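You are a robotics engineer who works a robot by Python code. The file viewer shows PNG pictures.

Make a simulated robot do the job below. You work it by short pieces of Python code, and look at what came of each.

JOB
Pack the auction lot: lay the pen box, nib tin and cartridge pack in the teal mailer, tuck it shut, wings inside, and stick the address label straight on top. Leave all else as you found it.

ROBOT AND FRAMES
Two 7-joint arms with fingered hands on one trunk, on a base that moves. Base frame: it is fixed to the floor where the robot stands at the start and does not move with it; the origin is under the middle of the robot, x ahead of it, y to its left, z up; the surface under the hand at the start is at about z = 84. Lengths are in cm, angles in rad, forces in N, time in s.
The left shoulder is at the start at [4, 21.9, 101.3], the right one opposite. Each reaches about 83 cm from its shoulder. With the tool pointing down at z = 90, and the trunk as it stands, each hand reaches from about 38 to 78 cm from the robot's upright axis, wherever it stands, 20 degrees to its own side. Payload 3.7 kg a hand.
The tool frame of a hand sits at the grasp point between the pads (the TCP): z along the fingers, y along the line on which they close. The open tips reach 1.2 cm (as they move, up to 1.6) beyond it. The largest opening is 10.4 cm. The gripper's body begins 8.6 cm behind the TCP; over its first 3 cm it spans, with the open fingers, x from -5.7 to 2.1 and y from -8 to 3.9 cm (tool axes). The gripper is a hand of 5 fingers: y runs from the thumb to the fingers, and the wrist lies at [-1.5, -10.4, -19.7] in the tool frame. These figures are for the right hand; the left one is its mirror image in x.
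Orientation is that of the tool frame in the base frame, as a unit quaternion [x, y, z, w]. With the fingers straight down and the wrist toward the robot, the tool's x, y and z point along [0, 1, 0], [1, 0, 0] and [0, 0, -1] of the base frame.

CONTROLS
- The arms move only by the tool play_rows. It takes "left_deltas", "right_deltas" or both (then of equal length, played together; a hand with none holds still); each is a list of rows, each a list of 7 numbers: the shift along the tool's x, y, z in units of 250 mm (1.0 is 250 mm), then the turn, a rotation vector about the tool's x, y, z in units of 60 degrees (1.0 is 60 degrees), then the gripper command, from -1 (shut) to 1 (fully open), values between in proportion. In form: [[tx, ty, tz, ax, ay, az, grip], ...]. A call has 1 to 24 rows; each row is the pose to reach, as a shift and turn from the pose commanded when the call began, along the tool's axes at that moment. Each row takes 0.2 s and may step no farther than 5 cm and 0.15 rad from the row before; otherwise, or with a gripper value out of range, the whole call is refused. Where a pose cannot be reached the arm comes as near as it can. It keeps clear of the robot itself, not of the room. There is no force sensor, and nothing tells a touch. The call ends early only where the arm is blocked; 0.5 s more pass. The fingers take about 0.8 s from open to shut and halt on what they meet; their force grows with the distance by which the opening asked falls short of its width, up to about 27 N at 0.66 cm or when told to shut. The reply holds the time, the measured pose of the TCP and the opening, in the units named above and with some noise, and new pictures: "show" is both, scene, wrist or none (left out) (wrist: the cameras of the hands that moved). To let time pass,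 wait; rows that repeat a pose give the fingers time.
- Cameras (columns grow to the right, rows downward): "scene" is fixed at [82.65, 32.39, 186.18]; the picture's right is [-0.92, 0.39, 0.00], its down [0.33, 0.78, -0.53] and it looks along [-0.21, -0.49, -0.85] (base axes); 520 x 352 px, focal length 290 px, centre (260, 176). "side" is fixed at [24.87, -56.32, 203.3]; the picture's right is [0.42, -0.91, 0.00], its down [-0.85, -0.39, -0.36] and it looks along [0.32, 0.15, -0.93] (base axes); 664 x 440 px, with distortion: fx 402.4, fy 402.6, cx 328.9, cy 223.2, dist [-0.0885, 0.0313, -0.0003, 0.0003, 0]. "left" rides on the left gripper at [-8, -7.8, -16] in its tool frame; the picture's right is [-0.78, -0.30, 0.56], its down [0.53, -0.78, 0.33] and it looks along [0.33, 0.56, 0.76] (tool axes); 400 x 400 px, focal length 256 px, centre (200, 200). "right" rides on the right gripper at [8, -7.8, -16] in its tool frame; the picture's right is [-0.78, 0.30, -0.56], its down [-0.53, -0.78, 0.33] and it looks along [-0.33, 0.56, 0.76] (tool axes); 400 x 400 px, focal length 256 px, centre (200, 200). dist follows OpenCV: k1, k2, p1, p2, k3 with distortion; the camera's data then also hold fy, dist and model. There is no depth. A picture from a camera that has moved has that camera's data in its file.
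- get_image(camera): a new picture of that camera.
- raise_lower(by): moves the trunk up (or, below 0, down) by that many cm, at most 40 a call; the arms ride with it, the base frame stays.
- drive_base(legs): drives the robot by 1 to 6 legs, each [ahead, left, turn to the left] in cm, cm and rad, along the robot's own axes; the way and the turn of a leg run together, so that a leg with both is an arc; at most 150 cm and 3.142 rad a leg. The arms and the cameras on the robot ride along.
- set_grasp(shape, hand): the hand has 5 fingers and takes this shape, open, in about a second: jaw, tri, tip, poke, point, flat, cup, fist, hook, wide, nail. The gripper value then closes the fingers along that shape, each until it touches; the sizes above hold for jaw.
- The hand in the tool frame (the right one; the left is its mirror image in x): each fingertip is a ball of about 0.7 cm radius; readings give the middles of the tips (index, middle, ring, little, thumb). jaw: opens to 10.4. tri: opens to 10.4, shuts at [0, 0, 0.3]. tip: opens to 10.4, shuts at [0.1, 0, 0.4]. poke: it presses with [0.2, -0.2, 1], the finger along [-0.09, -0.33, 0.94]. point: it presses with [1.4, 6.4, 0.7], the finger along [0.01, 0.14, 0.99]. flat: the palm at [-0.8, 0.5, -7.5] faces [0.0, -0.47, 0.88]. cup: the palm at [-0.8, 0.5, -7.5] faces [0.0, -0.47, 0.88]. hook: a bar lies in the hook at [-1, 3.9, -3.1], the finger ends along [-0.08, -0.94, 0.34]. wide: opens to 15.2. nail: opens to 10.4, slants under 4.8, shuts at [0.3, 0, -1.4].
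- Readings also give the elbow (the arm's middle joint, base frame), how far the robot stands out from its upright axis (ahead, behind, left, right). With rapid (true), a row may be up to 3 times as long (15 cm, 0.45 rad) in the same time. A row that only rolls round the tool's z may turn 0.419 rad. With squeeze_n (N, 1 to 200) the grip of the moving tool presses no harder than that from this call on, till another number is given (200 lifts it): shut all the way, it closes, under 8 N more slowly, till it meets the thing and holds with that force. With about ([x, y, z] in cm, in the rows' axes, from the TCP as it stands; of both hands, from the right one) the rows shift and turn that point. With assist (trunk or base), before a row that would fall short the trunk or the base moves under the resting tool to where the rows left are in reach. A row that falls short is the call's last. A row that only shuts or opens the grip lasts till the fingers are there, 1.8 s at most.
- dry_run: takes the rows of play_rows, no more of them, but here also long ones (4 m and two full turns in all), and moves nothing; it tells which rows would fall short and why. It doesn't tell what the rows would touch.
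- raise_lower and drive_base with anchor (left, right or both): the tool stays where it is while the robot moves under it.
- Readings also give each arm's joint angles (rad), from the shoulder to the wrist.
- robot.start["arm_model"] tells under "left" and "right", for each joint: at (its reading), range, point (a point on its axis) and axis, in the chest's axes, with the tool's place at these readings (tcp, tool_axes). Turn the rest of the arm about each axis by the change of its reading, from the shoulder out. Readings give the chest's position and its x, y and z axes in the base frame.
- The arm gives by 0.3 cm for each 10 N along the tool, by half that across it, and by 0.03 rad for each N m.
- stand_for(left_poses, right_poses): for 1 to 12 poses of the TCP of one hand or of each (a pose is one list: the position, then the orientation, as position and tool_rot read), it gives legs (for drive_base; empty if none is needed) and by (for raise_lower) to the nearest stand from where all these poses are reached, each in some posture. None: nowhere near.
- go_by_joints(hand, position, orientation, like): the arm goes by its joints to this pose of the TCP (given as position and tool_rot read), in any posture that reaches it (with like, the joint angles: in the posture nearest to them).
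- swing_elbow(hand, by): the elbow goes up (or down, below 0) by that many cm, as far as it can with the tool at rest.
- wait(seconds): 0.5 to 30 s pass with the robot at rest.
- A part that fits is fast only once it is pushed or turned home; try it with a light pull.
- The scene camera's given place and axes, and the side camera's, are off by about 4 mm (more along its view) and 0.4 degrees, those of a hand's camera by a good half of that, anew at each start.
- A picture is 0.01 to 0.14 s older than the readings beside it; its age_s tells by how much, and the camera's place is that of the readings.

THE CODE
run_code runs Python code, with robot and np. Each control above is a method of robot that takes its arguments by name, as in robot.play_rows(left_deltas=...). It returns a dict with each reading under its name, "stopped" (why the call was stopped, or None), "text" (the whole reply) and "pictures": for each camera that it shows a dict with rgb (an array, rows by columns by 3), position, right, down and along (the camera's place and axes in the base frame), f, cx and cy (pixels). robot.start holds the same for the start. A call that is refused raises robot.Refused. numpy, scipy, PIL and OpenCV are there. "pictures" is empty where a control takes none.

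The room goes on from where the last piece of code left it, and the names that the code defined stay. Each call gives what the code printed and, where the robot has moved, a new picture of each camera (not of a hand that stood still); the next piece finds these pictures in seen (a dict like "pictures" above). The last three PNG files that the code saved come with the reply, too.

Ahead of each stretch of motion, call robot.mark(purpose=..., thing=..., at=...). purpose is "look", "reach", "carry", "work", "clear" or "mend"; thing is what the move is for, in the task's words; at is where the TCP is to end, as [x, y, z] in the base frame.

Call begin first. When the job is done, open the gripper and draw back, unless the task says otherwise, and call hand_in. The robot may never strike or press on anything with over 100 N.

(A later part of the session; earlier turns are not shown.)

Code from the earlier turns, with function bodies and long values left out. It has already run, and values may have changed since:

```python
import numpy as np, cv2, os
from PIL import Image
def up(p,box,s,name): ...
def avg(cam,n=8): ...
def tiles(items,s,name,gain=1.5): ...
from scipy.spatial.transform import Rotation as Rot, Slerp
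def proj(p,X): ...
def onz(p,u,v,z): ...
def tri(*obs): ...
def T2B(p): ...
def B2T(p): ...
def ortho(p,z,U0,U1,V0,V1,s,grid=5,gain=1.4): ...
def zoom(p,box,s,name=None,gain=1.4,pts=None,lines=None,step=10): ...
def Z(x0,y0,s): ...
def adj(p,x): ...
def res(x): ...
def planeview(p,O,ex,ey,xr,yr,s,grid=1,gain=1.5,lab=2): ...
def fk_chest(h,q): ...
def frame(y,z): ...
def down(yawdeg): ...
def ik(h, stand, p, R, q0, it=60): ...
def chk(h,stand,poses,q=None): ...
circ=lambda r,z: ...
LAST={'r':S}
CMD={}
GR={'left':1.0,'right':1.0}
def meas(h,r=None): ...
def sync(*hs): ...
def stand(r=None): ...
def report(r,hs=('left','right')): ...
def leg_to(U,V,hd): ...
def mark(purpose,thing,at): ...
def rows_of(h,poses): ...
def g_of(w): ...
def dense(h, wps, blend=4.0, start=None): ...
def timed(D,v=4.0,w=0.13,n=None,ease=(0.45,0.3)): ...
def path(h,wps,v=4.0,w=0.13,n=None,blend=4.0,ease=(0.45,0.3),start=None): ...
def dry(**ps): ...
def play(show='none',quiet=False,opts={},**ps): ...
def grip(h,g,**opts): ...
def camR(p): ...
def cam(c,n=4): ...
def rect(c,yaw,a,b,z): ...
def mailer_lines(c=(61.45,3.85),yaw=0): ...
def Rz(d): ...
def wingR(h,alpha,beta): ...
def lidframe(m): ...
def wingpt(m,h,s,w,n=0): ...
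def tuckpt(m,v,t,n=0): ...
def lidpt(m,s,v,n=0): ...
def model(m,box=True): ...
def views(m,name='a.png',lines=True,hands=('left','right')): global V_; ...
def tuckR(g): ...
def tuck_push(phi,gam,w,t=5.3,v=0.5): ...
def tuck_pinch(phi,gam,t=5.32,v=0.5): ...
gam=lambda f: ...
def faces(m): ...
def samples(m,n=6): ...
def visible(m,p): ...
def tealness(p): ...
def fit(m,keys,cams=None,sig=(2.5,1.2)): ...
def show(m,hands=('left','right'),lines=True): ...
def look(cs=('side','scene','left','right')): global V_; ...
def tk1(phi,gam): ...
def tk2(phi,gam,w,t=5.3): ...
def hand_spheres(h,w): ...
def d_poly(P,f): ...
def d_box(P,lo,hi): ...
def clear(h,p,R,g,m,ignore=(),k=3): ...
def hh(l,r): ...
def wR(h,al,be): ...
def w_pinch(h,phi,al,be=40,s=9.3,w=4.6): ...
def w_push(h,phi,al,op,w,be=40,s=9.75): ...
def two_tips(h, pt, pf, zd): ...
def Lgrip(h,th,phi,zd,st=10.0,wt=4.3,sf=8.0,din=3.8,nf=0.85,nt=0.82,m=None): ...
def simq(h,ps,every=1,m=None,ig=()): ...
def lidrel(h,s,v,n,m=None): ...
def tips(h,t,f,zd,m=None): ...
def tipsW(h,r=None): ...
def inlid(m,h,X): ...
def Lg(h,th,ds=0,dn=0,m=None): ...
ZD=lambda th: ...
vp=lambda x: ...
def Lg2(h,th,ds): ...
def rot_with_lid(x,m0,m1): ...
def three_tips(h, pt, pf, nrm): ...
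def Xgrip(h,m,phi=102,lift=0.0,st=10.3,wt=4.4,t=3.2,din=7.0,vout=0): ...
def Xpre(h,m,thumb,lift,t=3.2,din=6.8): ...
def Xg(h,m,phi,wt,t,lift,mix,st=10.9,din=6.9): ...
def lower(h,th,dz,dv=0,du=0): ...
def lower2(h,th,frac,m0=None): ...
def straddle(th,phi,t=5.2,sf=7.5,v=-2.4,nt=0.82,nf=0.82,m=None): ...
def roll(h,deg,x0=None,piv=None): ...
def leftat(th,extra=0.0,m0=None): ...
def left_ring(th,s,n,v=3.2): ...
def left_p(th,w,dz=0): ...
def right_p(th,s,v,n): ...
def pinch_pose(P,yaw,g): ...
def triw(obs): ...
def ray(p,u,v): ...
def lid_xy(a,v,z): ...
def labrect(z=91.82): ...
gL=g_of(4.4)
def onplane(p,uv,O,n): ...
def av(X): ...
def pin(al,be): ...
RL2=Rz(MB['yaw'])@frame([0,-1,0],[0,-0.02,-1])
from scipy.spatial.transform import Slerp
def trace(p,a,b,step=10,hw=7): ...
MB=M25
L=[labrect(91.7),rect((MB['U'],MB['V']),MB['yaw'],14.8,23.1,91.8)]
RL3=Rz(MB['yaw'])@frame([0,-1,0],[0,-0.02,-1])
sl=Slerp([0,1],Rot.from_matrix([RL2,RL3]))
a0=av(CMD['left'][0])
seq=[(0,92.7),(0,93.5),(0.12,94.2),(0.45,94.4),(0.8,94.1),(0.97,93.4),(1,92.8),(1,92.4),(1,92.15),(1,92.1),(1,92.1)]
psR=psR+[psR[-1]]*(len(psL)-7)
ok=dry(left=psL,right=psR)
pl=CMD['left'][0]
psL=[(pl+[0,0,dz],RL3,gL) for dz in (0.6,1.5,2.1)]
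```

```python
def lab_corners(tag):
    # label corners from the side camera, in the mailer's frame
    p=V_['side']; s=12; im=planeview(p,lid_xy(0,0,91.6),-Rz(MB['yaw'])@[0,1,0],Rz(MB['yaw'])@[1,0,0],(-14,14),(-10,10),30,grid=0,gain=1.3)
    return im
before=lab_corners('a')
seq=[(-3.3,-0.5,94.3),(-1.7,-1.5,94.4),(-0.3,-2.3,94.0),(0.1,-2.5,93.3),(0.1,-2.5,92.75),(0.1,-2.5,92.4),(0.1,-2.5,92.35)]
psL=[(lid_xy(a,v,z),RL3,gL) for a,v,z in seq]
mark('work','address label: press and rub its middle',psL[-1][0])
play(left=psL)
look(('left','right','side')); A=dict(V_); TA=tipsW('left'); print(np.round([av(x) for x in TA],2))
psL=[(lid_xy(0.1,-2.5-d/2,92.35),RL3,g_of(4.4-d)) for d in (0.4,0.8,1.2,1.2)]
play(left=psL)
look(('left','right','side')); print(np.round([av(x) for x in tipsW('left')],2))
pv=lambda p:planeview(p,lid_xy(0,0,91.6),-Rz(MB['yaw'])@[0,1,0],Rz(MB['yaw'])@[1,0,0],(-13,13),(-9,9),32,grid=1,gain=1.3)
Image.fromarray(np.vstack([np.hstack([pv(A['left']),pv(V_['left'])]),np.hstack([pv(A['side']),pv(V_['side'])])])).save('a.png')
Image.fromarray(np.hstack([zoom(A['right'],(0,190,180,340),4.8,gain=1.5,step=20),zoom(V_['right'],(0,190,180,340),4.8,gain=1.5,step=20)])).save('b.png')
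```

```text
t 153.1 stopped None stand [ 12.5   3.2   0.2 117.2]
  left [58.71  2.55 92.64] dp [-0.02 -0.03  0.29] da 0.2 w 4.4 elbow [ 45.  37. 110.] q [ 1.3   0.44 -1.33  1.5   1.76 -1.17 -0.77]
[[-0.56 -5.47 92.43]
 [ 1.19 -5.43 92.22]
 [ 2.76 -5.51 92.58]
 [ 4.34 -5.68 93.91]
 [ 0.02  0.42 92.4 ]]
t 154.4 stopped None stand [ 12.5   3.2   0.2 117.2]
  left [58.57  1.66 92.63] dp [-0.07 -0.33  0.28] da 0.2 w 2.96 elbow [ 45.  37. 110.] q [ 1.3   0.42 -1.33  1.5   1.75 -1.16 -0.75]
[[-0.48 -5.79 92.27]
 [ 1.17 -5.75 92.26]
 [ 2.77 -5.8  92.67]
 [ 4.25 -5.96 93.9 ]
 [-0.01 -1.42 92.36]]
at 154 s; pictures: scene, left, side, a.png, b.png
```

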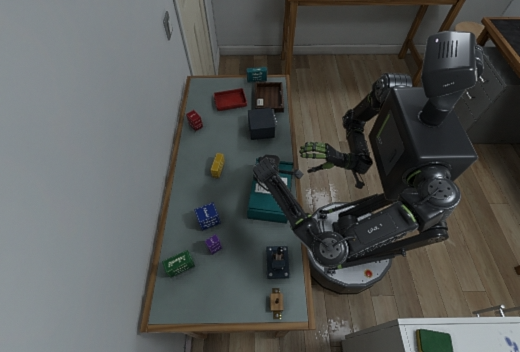

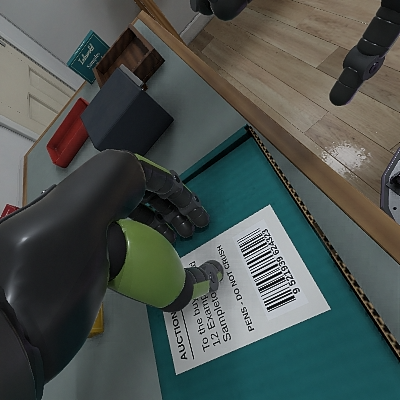

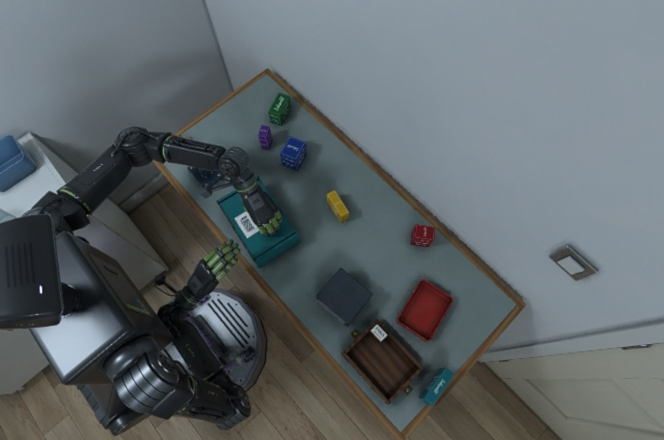

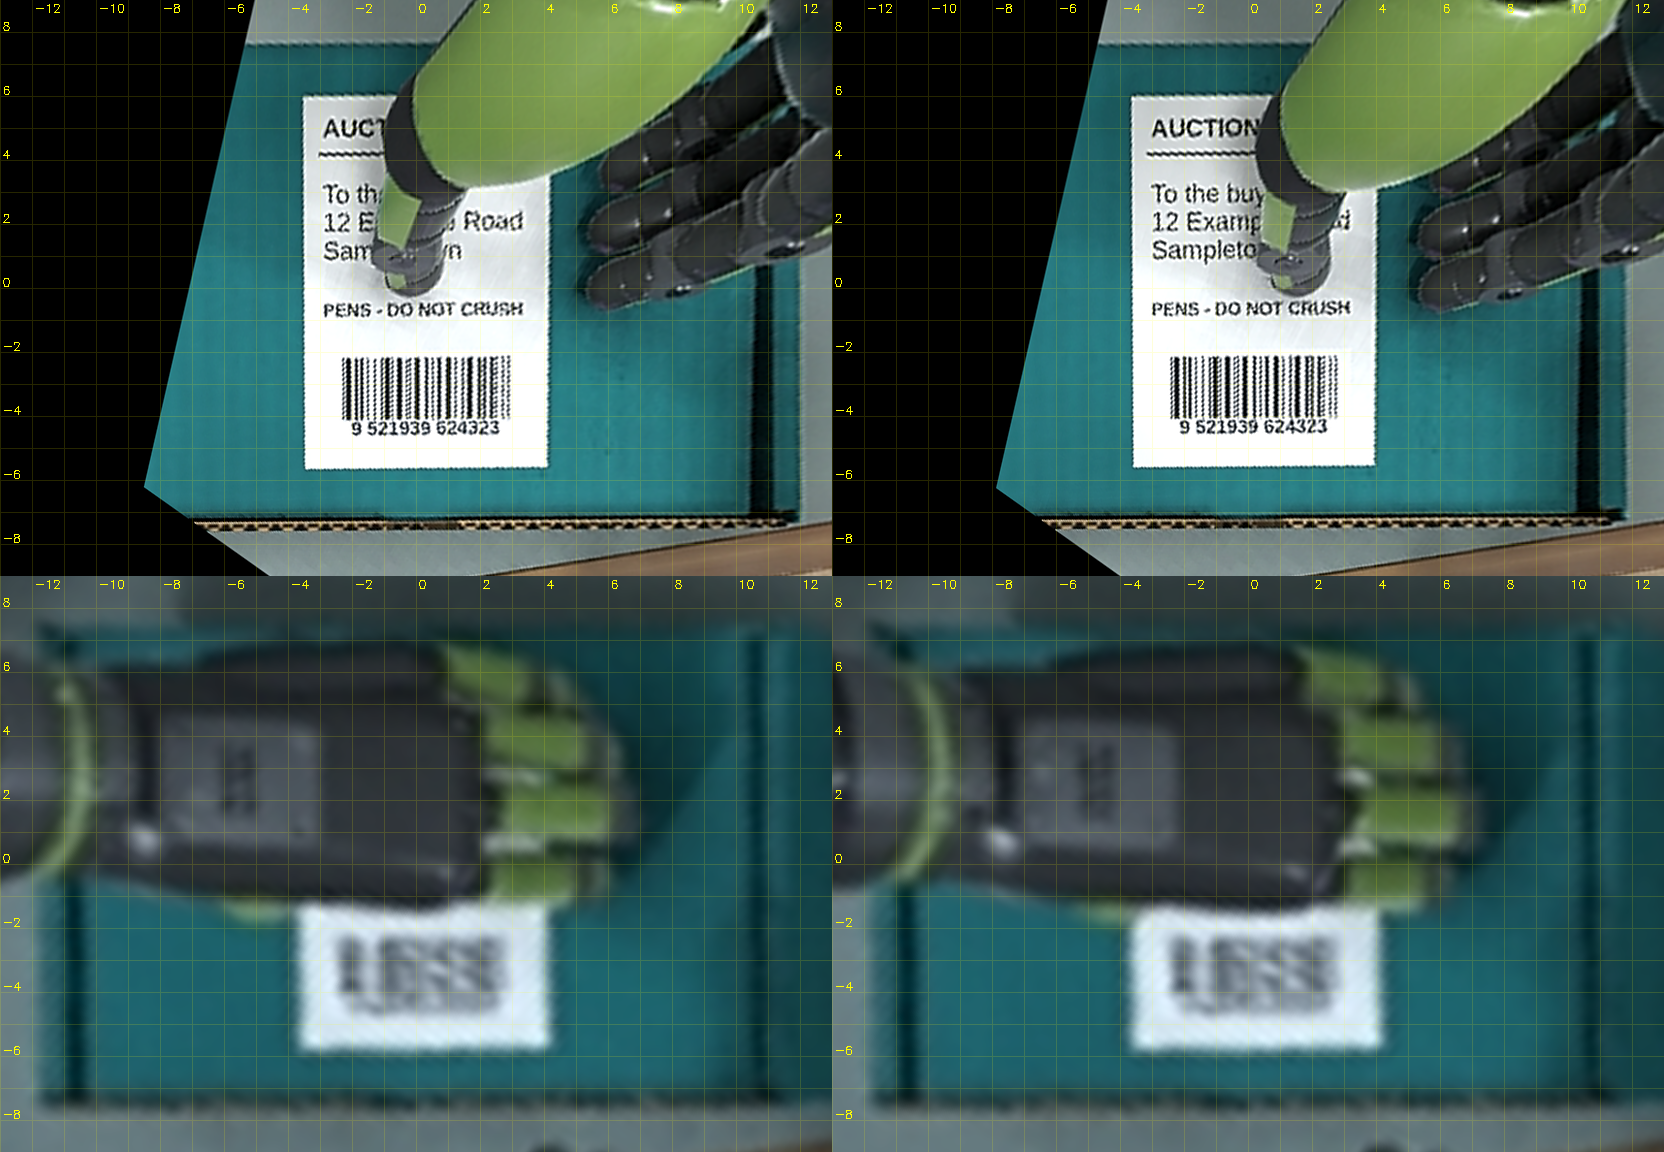

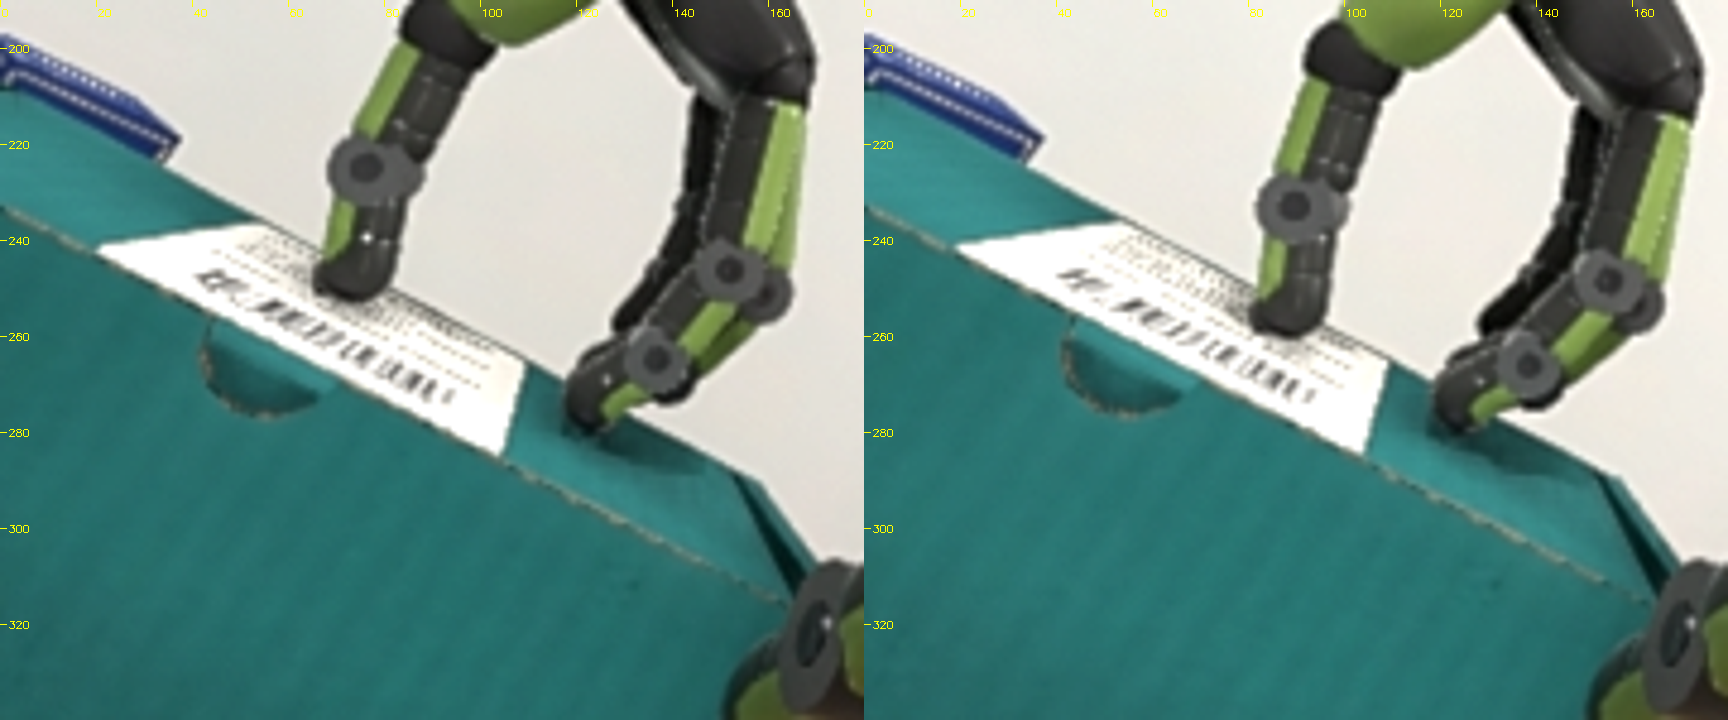

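```python
pl=CMD['left'][0]
psL=path('left',[(pl+[0,0,3.0],None,None),([55.5,11,101.5],None,g_of(7)),([53,16,105],None,1.0)],v=3.8,blend=2.5,ease=(0.25,0.3))
rt=(*CMD['right'],GR['right'])
print([round(hh(l,rt),1) for l in psL],min(vp(l) for l in psL),[clear('left',*l,MB,k=1) for l in psL])
if dry(left=psL) and min(vp(l) for l in psL)>4:
    mark('clear','teal mailer',psL[-1][0])
    play(left=psL)
    look()
    Image.fromarray(np.hstack([zoom(V_['left'],(0,0,400,400),2.1,gain=1.4,step=20),zoom(V_['right'],(0,130,240,370),840/240,gain=1.6,step=20)[:840]])).save('b.png')
    mark('clear','teal mailer',psL[-1][0]-[12,0,0])
    r=robot.drive_base(legs=[[-12,0,0]]); LAST['r']=r; print(r['stopped'],stand()); sync()
    look(('side','scene'))
    M26=fit(dict(MB),['U','V','yaw'],cams=['side','scene'],sig=(1.2,)); MB=M26
    Image.fromarray(np.hstack([pv(V_['side']),pv(V_['scene'])])).save('a.png')
```

```text
[np.float64(7.0), np.float64(6.6), np.float64(6.3), np.float64(6.2), np.float64(7.5), np.float64(8.7), np.float64(9.5), np.float64(9.9)] 10.178196645534 ['thumb_tip/lid 0.6', 'thumb_tip/lid 2.7', 'thumb_tip/lid 4.7', 'thumb_tip/lid 6.8', 'thumb_tip/wallL 8.5', 'thumb_tip/wallL 10.2', 'thumb_tip/vpen 10.8', 'thumb_tip/vpen 10.2']
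8 rows; every row is in reach
t 156.6 stopped None stand [ 12.6   3.2   0.2 117.3]
  left [ 53.08  16.05 104.87] dp [ 0.08  0.05 -0.13] da 0.2 w 9.84 elbow [ 38.  48. 115.] q [ 1.45  0.86 -1.17  1.83  2.02 -1.4  -0.73]
None (np.float64(0.41751756339873164), np.float64(3.225287442113274), np.float64(0.20276584508799822), np.float64(117.29))
{'U': 59.0, 'V': 5.07, 'yaw': -8.4, 'th': -1.0, 'wl': 88.73, 'wr': 89.56, 'tk': 90.0} -51.9
at 158 s; pictures: scene, right, left, side, b.png, a.png
```

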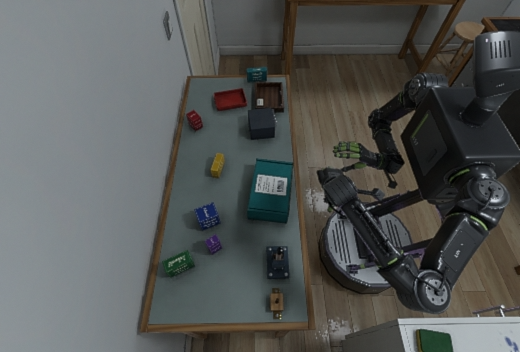

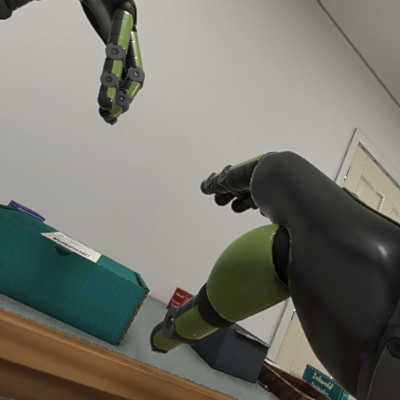

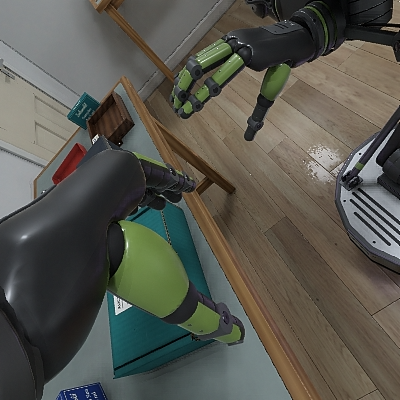

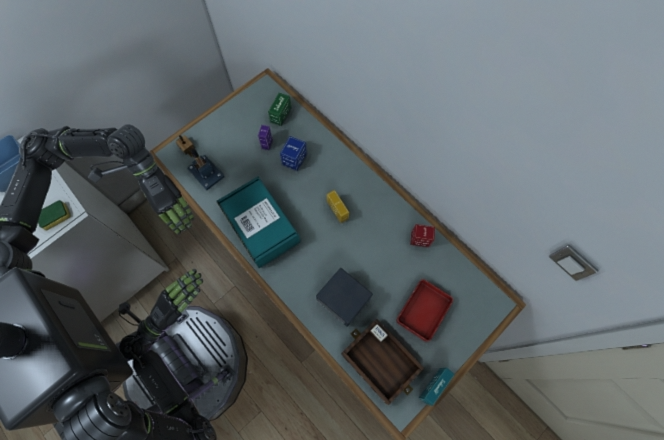

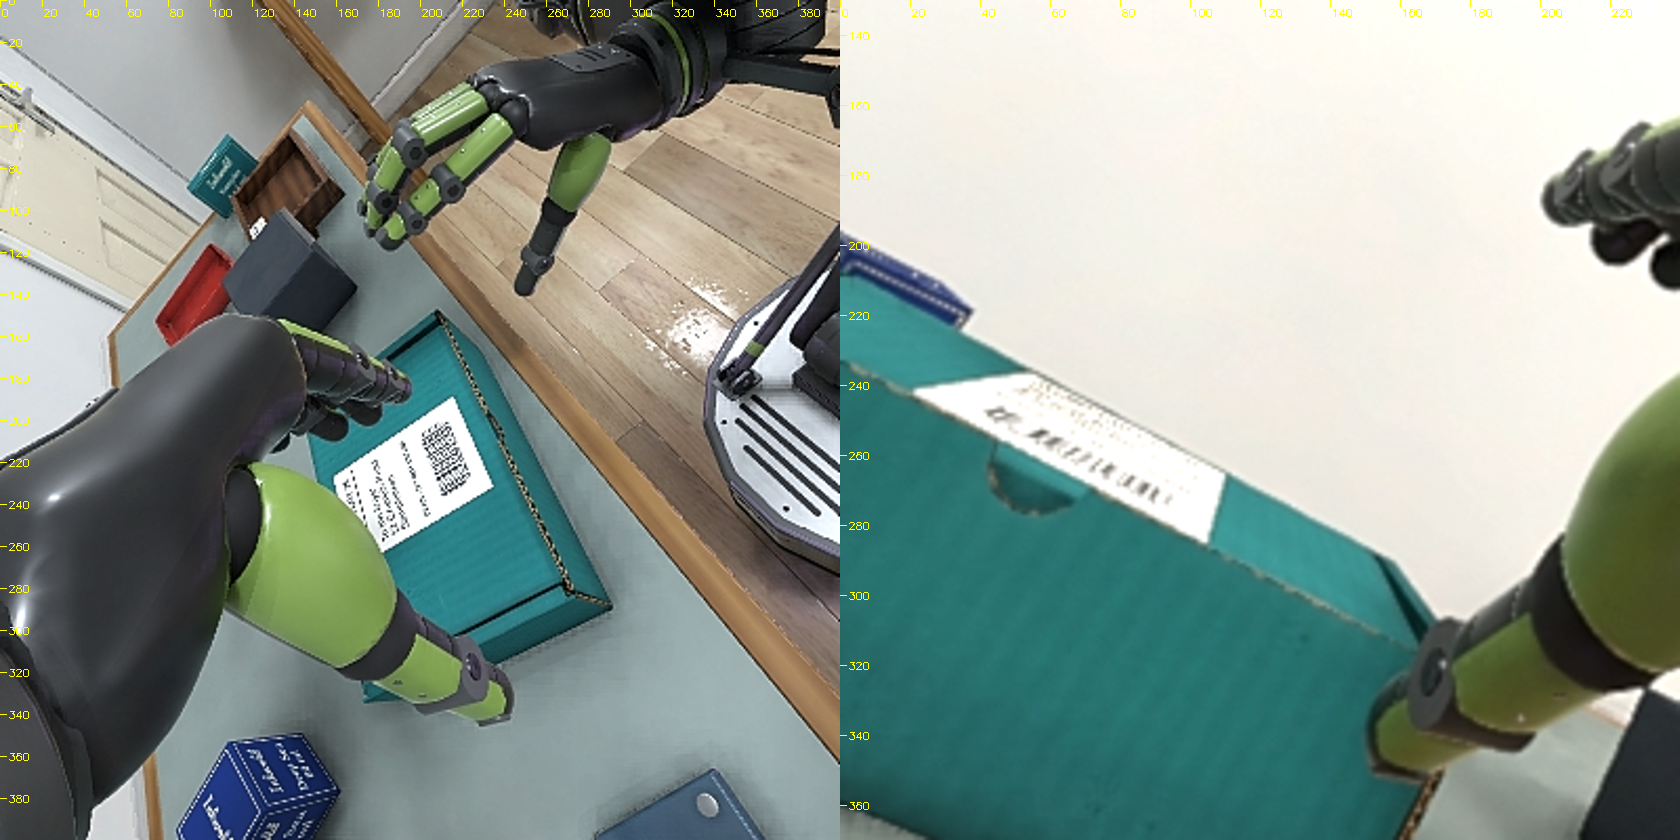

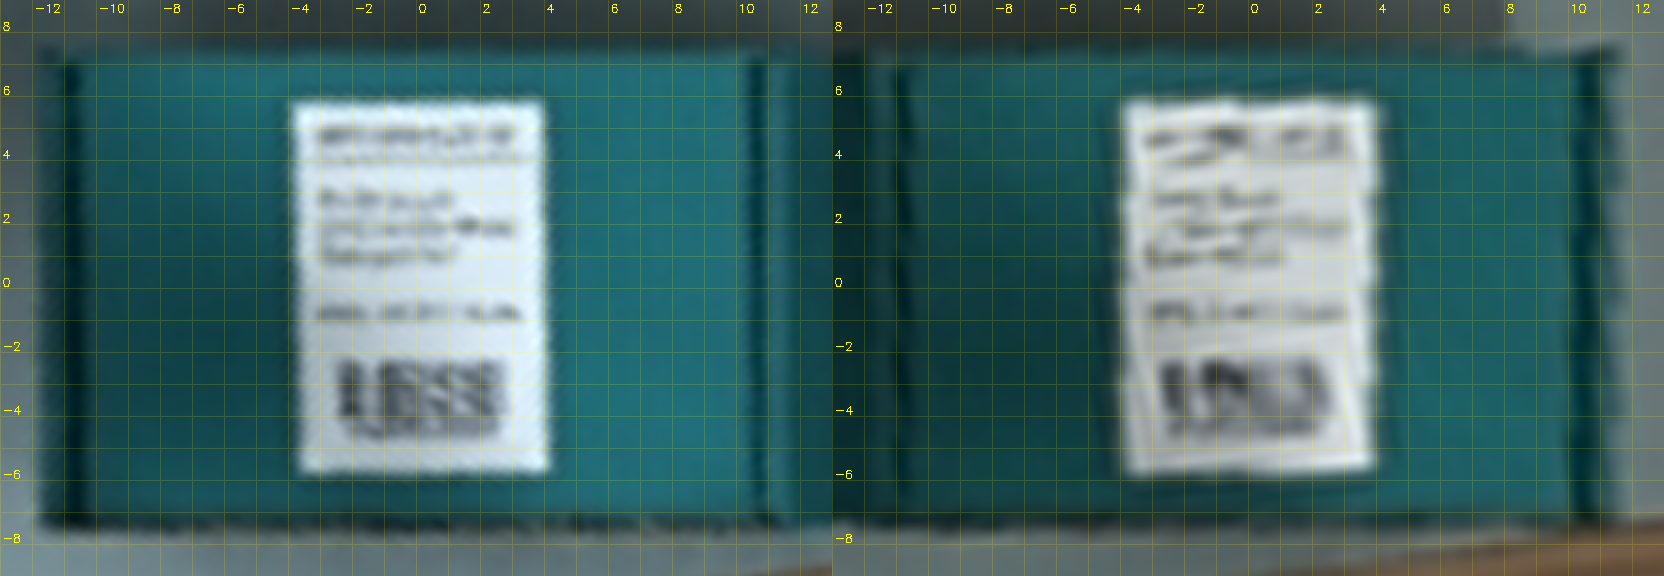

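```python
print(LAST['r']['left_grip_width'],LAST['r']['right_grip_width'])
S=robot.start['pictures']; print(list(S))
rows=[]
for c,box,s in (('side',(140,60,540,440),2.0),('scene',(130,55,330,340),800/200)):
    if c in S: rows.append(np.hstack([zoom(S[c],box,s,gain=1.6,step=0),zoom(V_[c],box,s,gain=1.6,step=0)]))
for i,x in enumerate(rows): Image.fromarray(x).save('cmp%d.png'%i)
```

```text
9.84 10.4
['scene', 'right', 'left', 'side']
at 158 s; pictures: cmp0.png, cmp1.png
```

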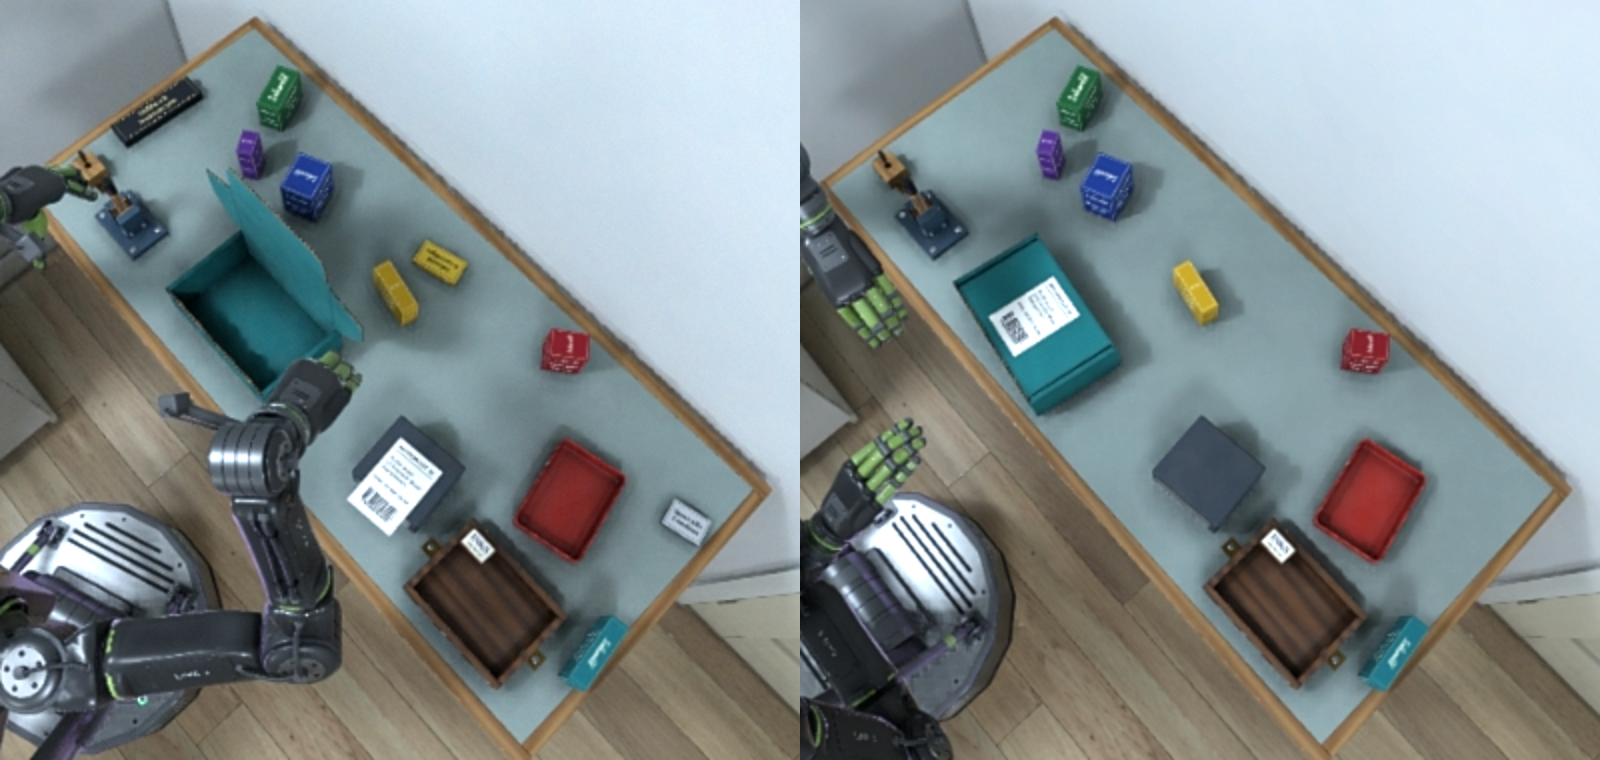

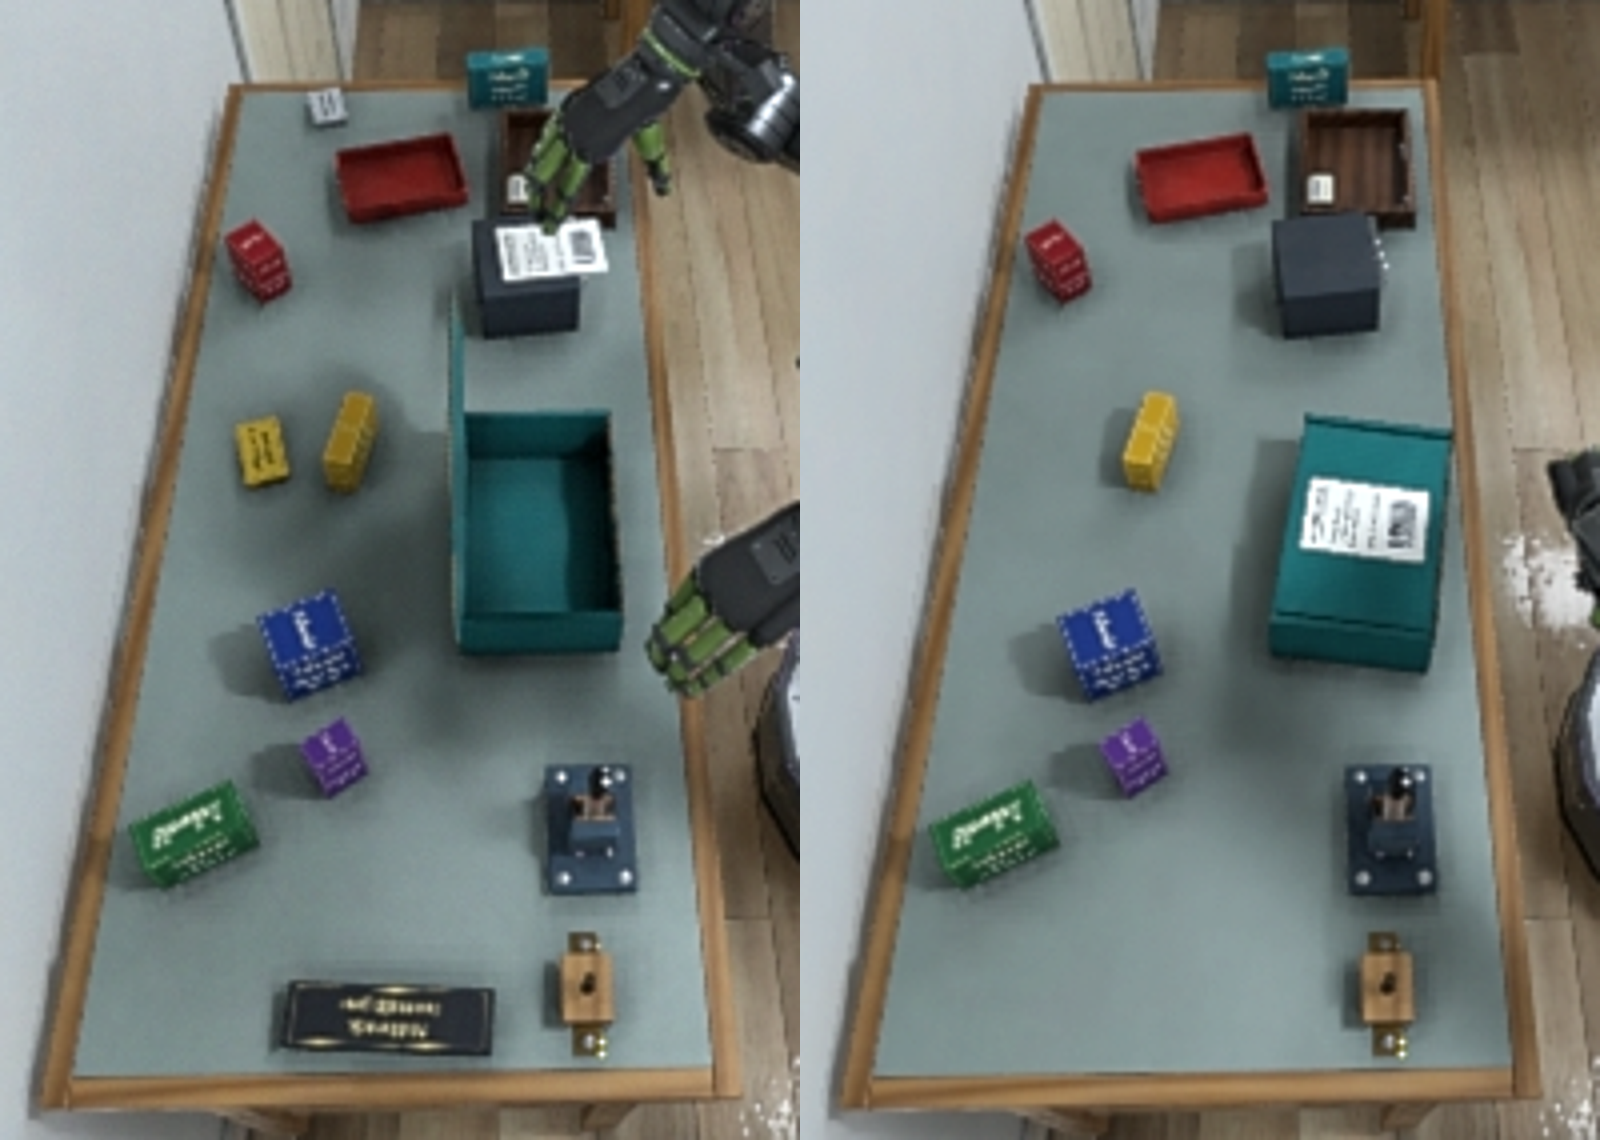

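Request:
hand_in()

```text
Handed in.
```

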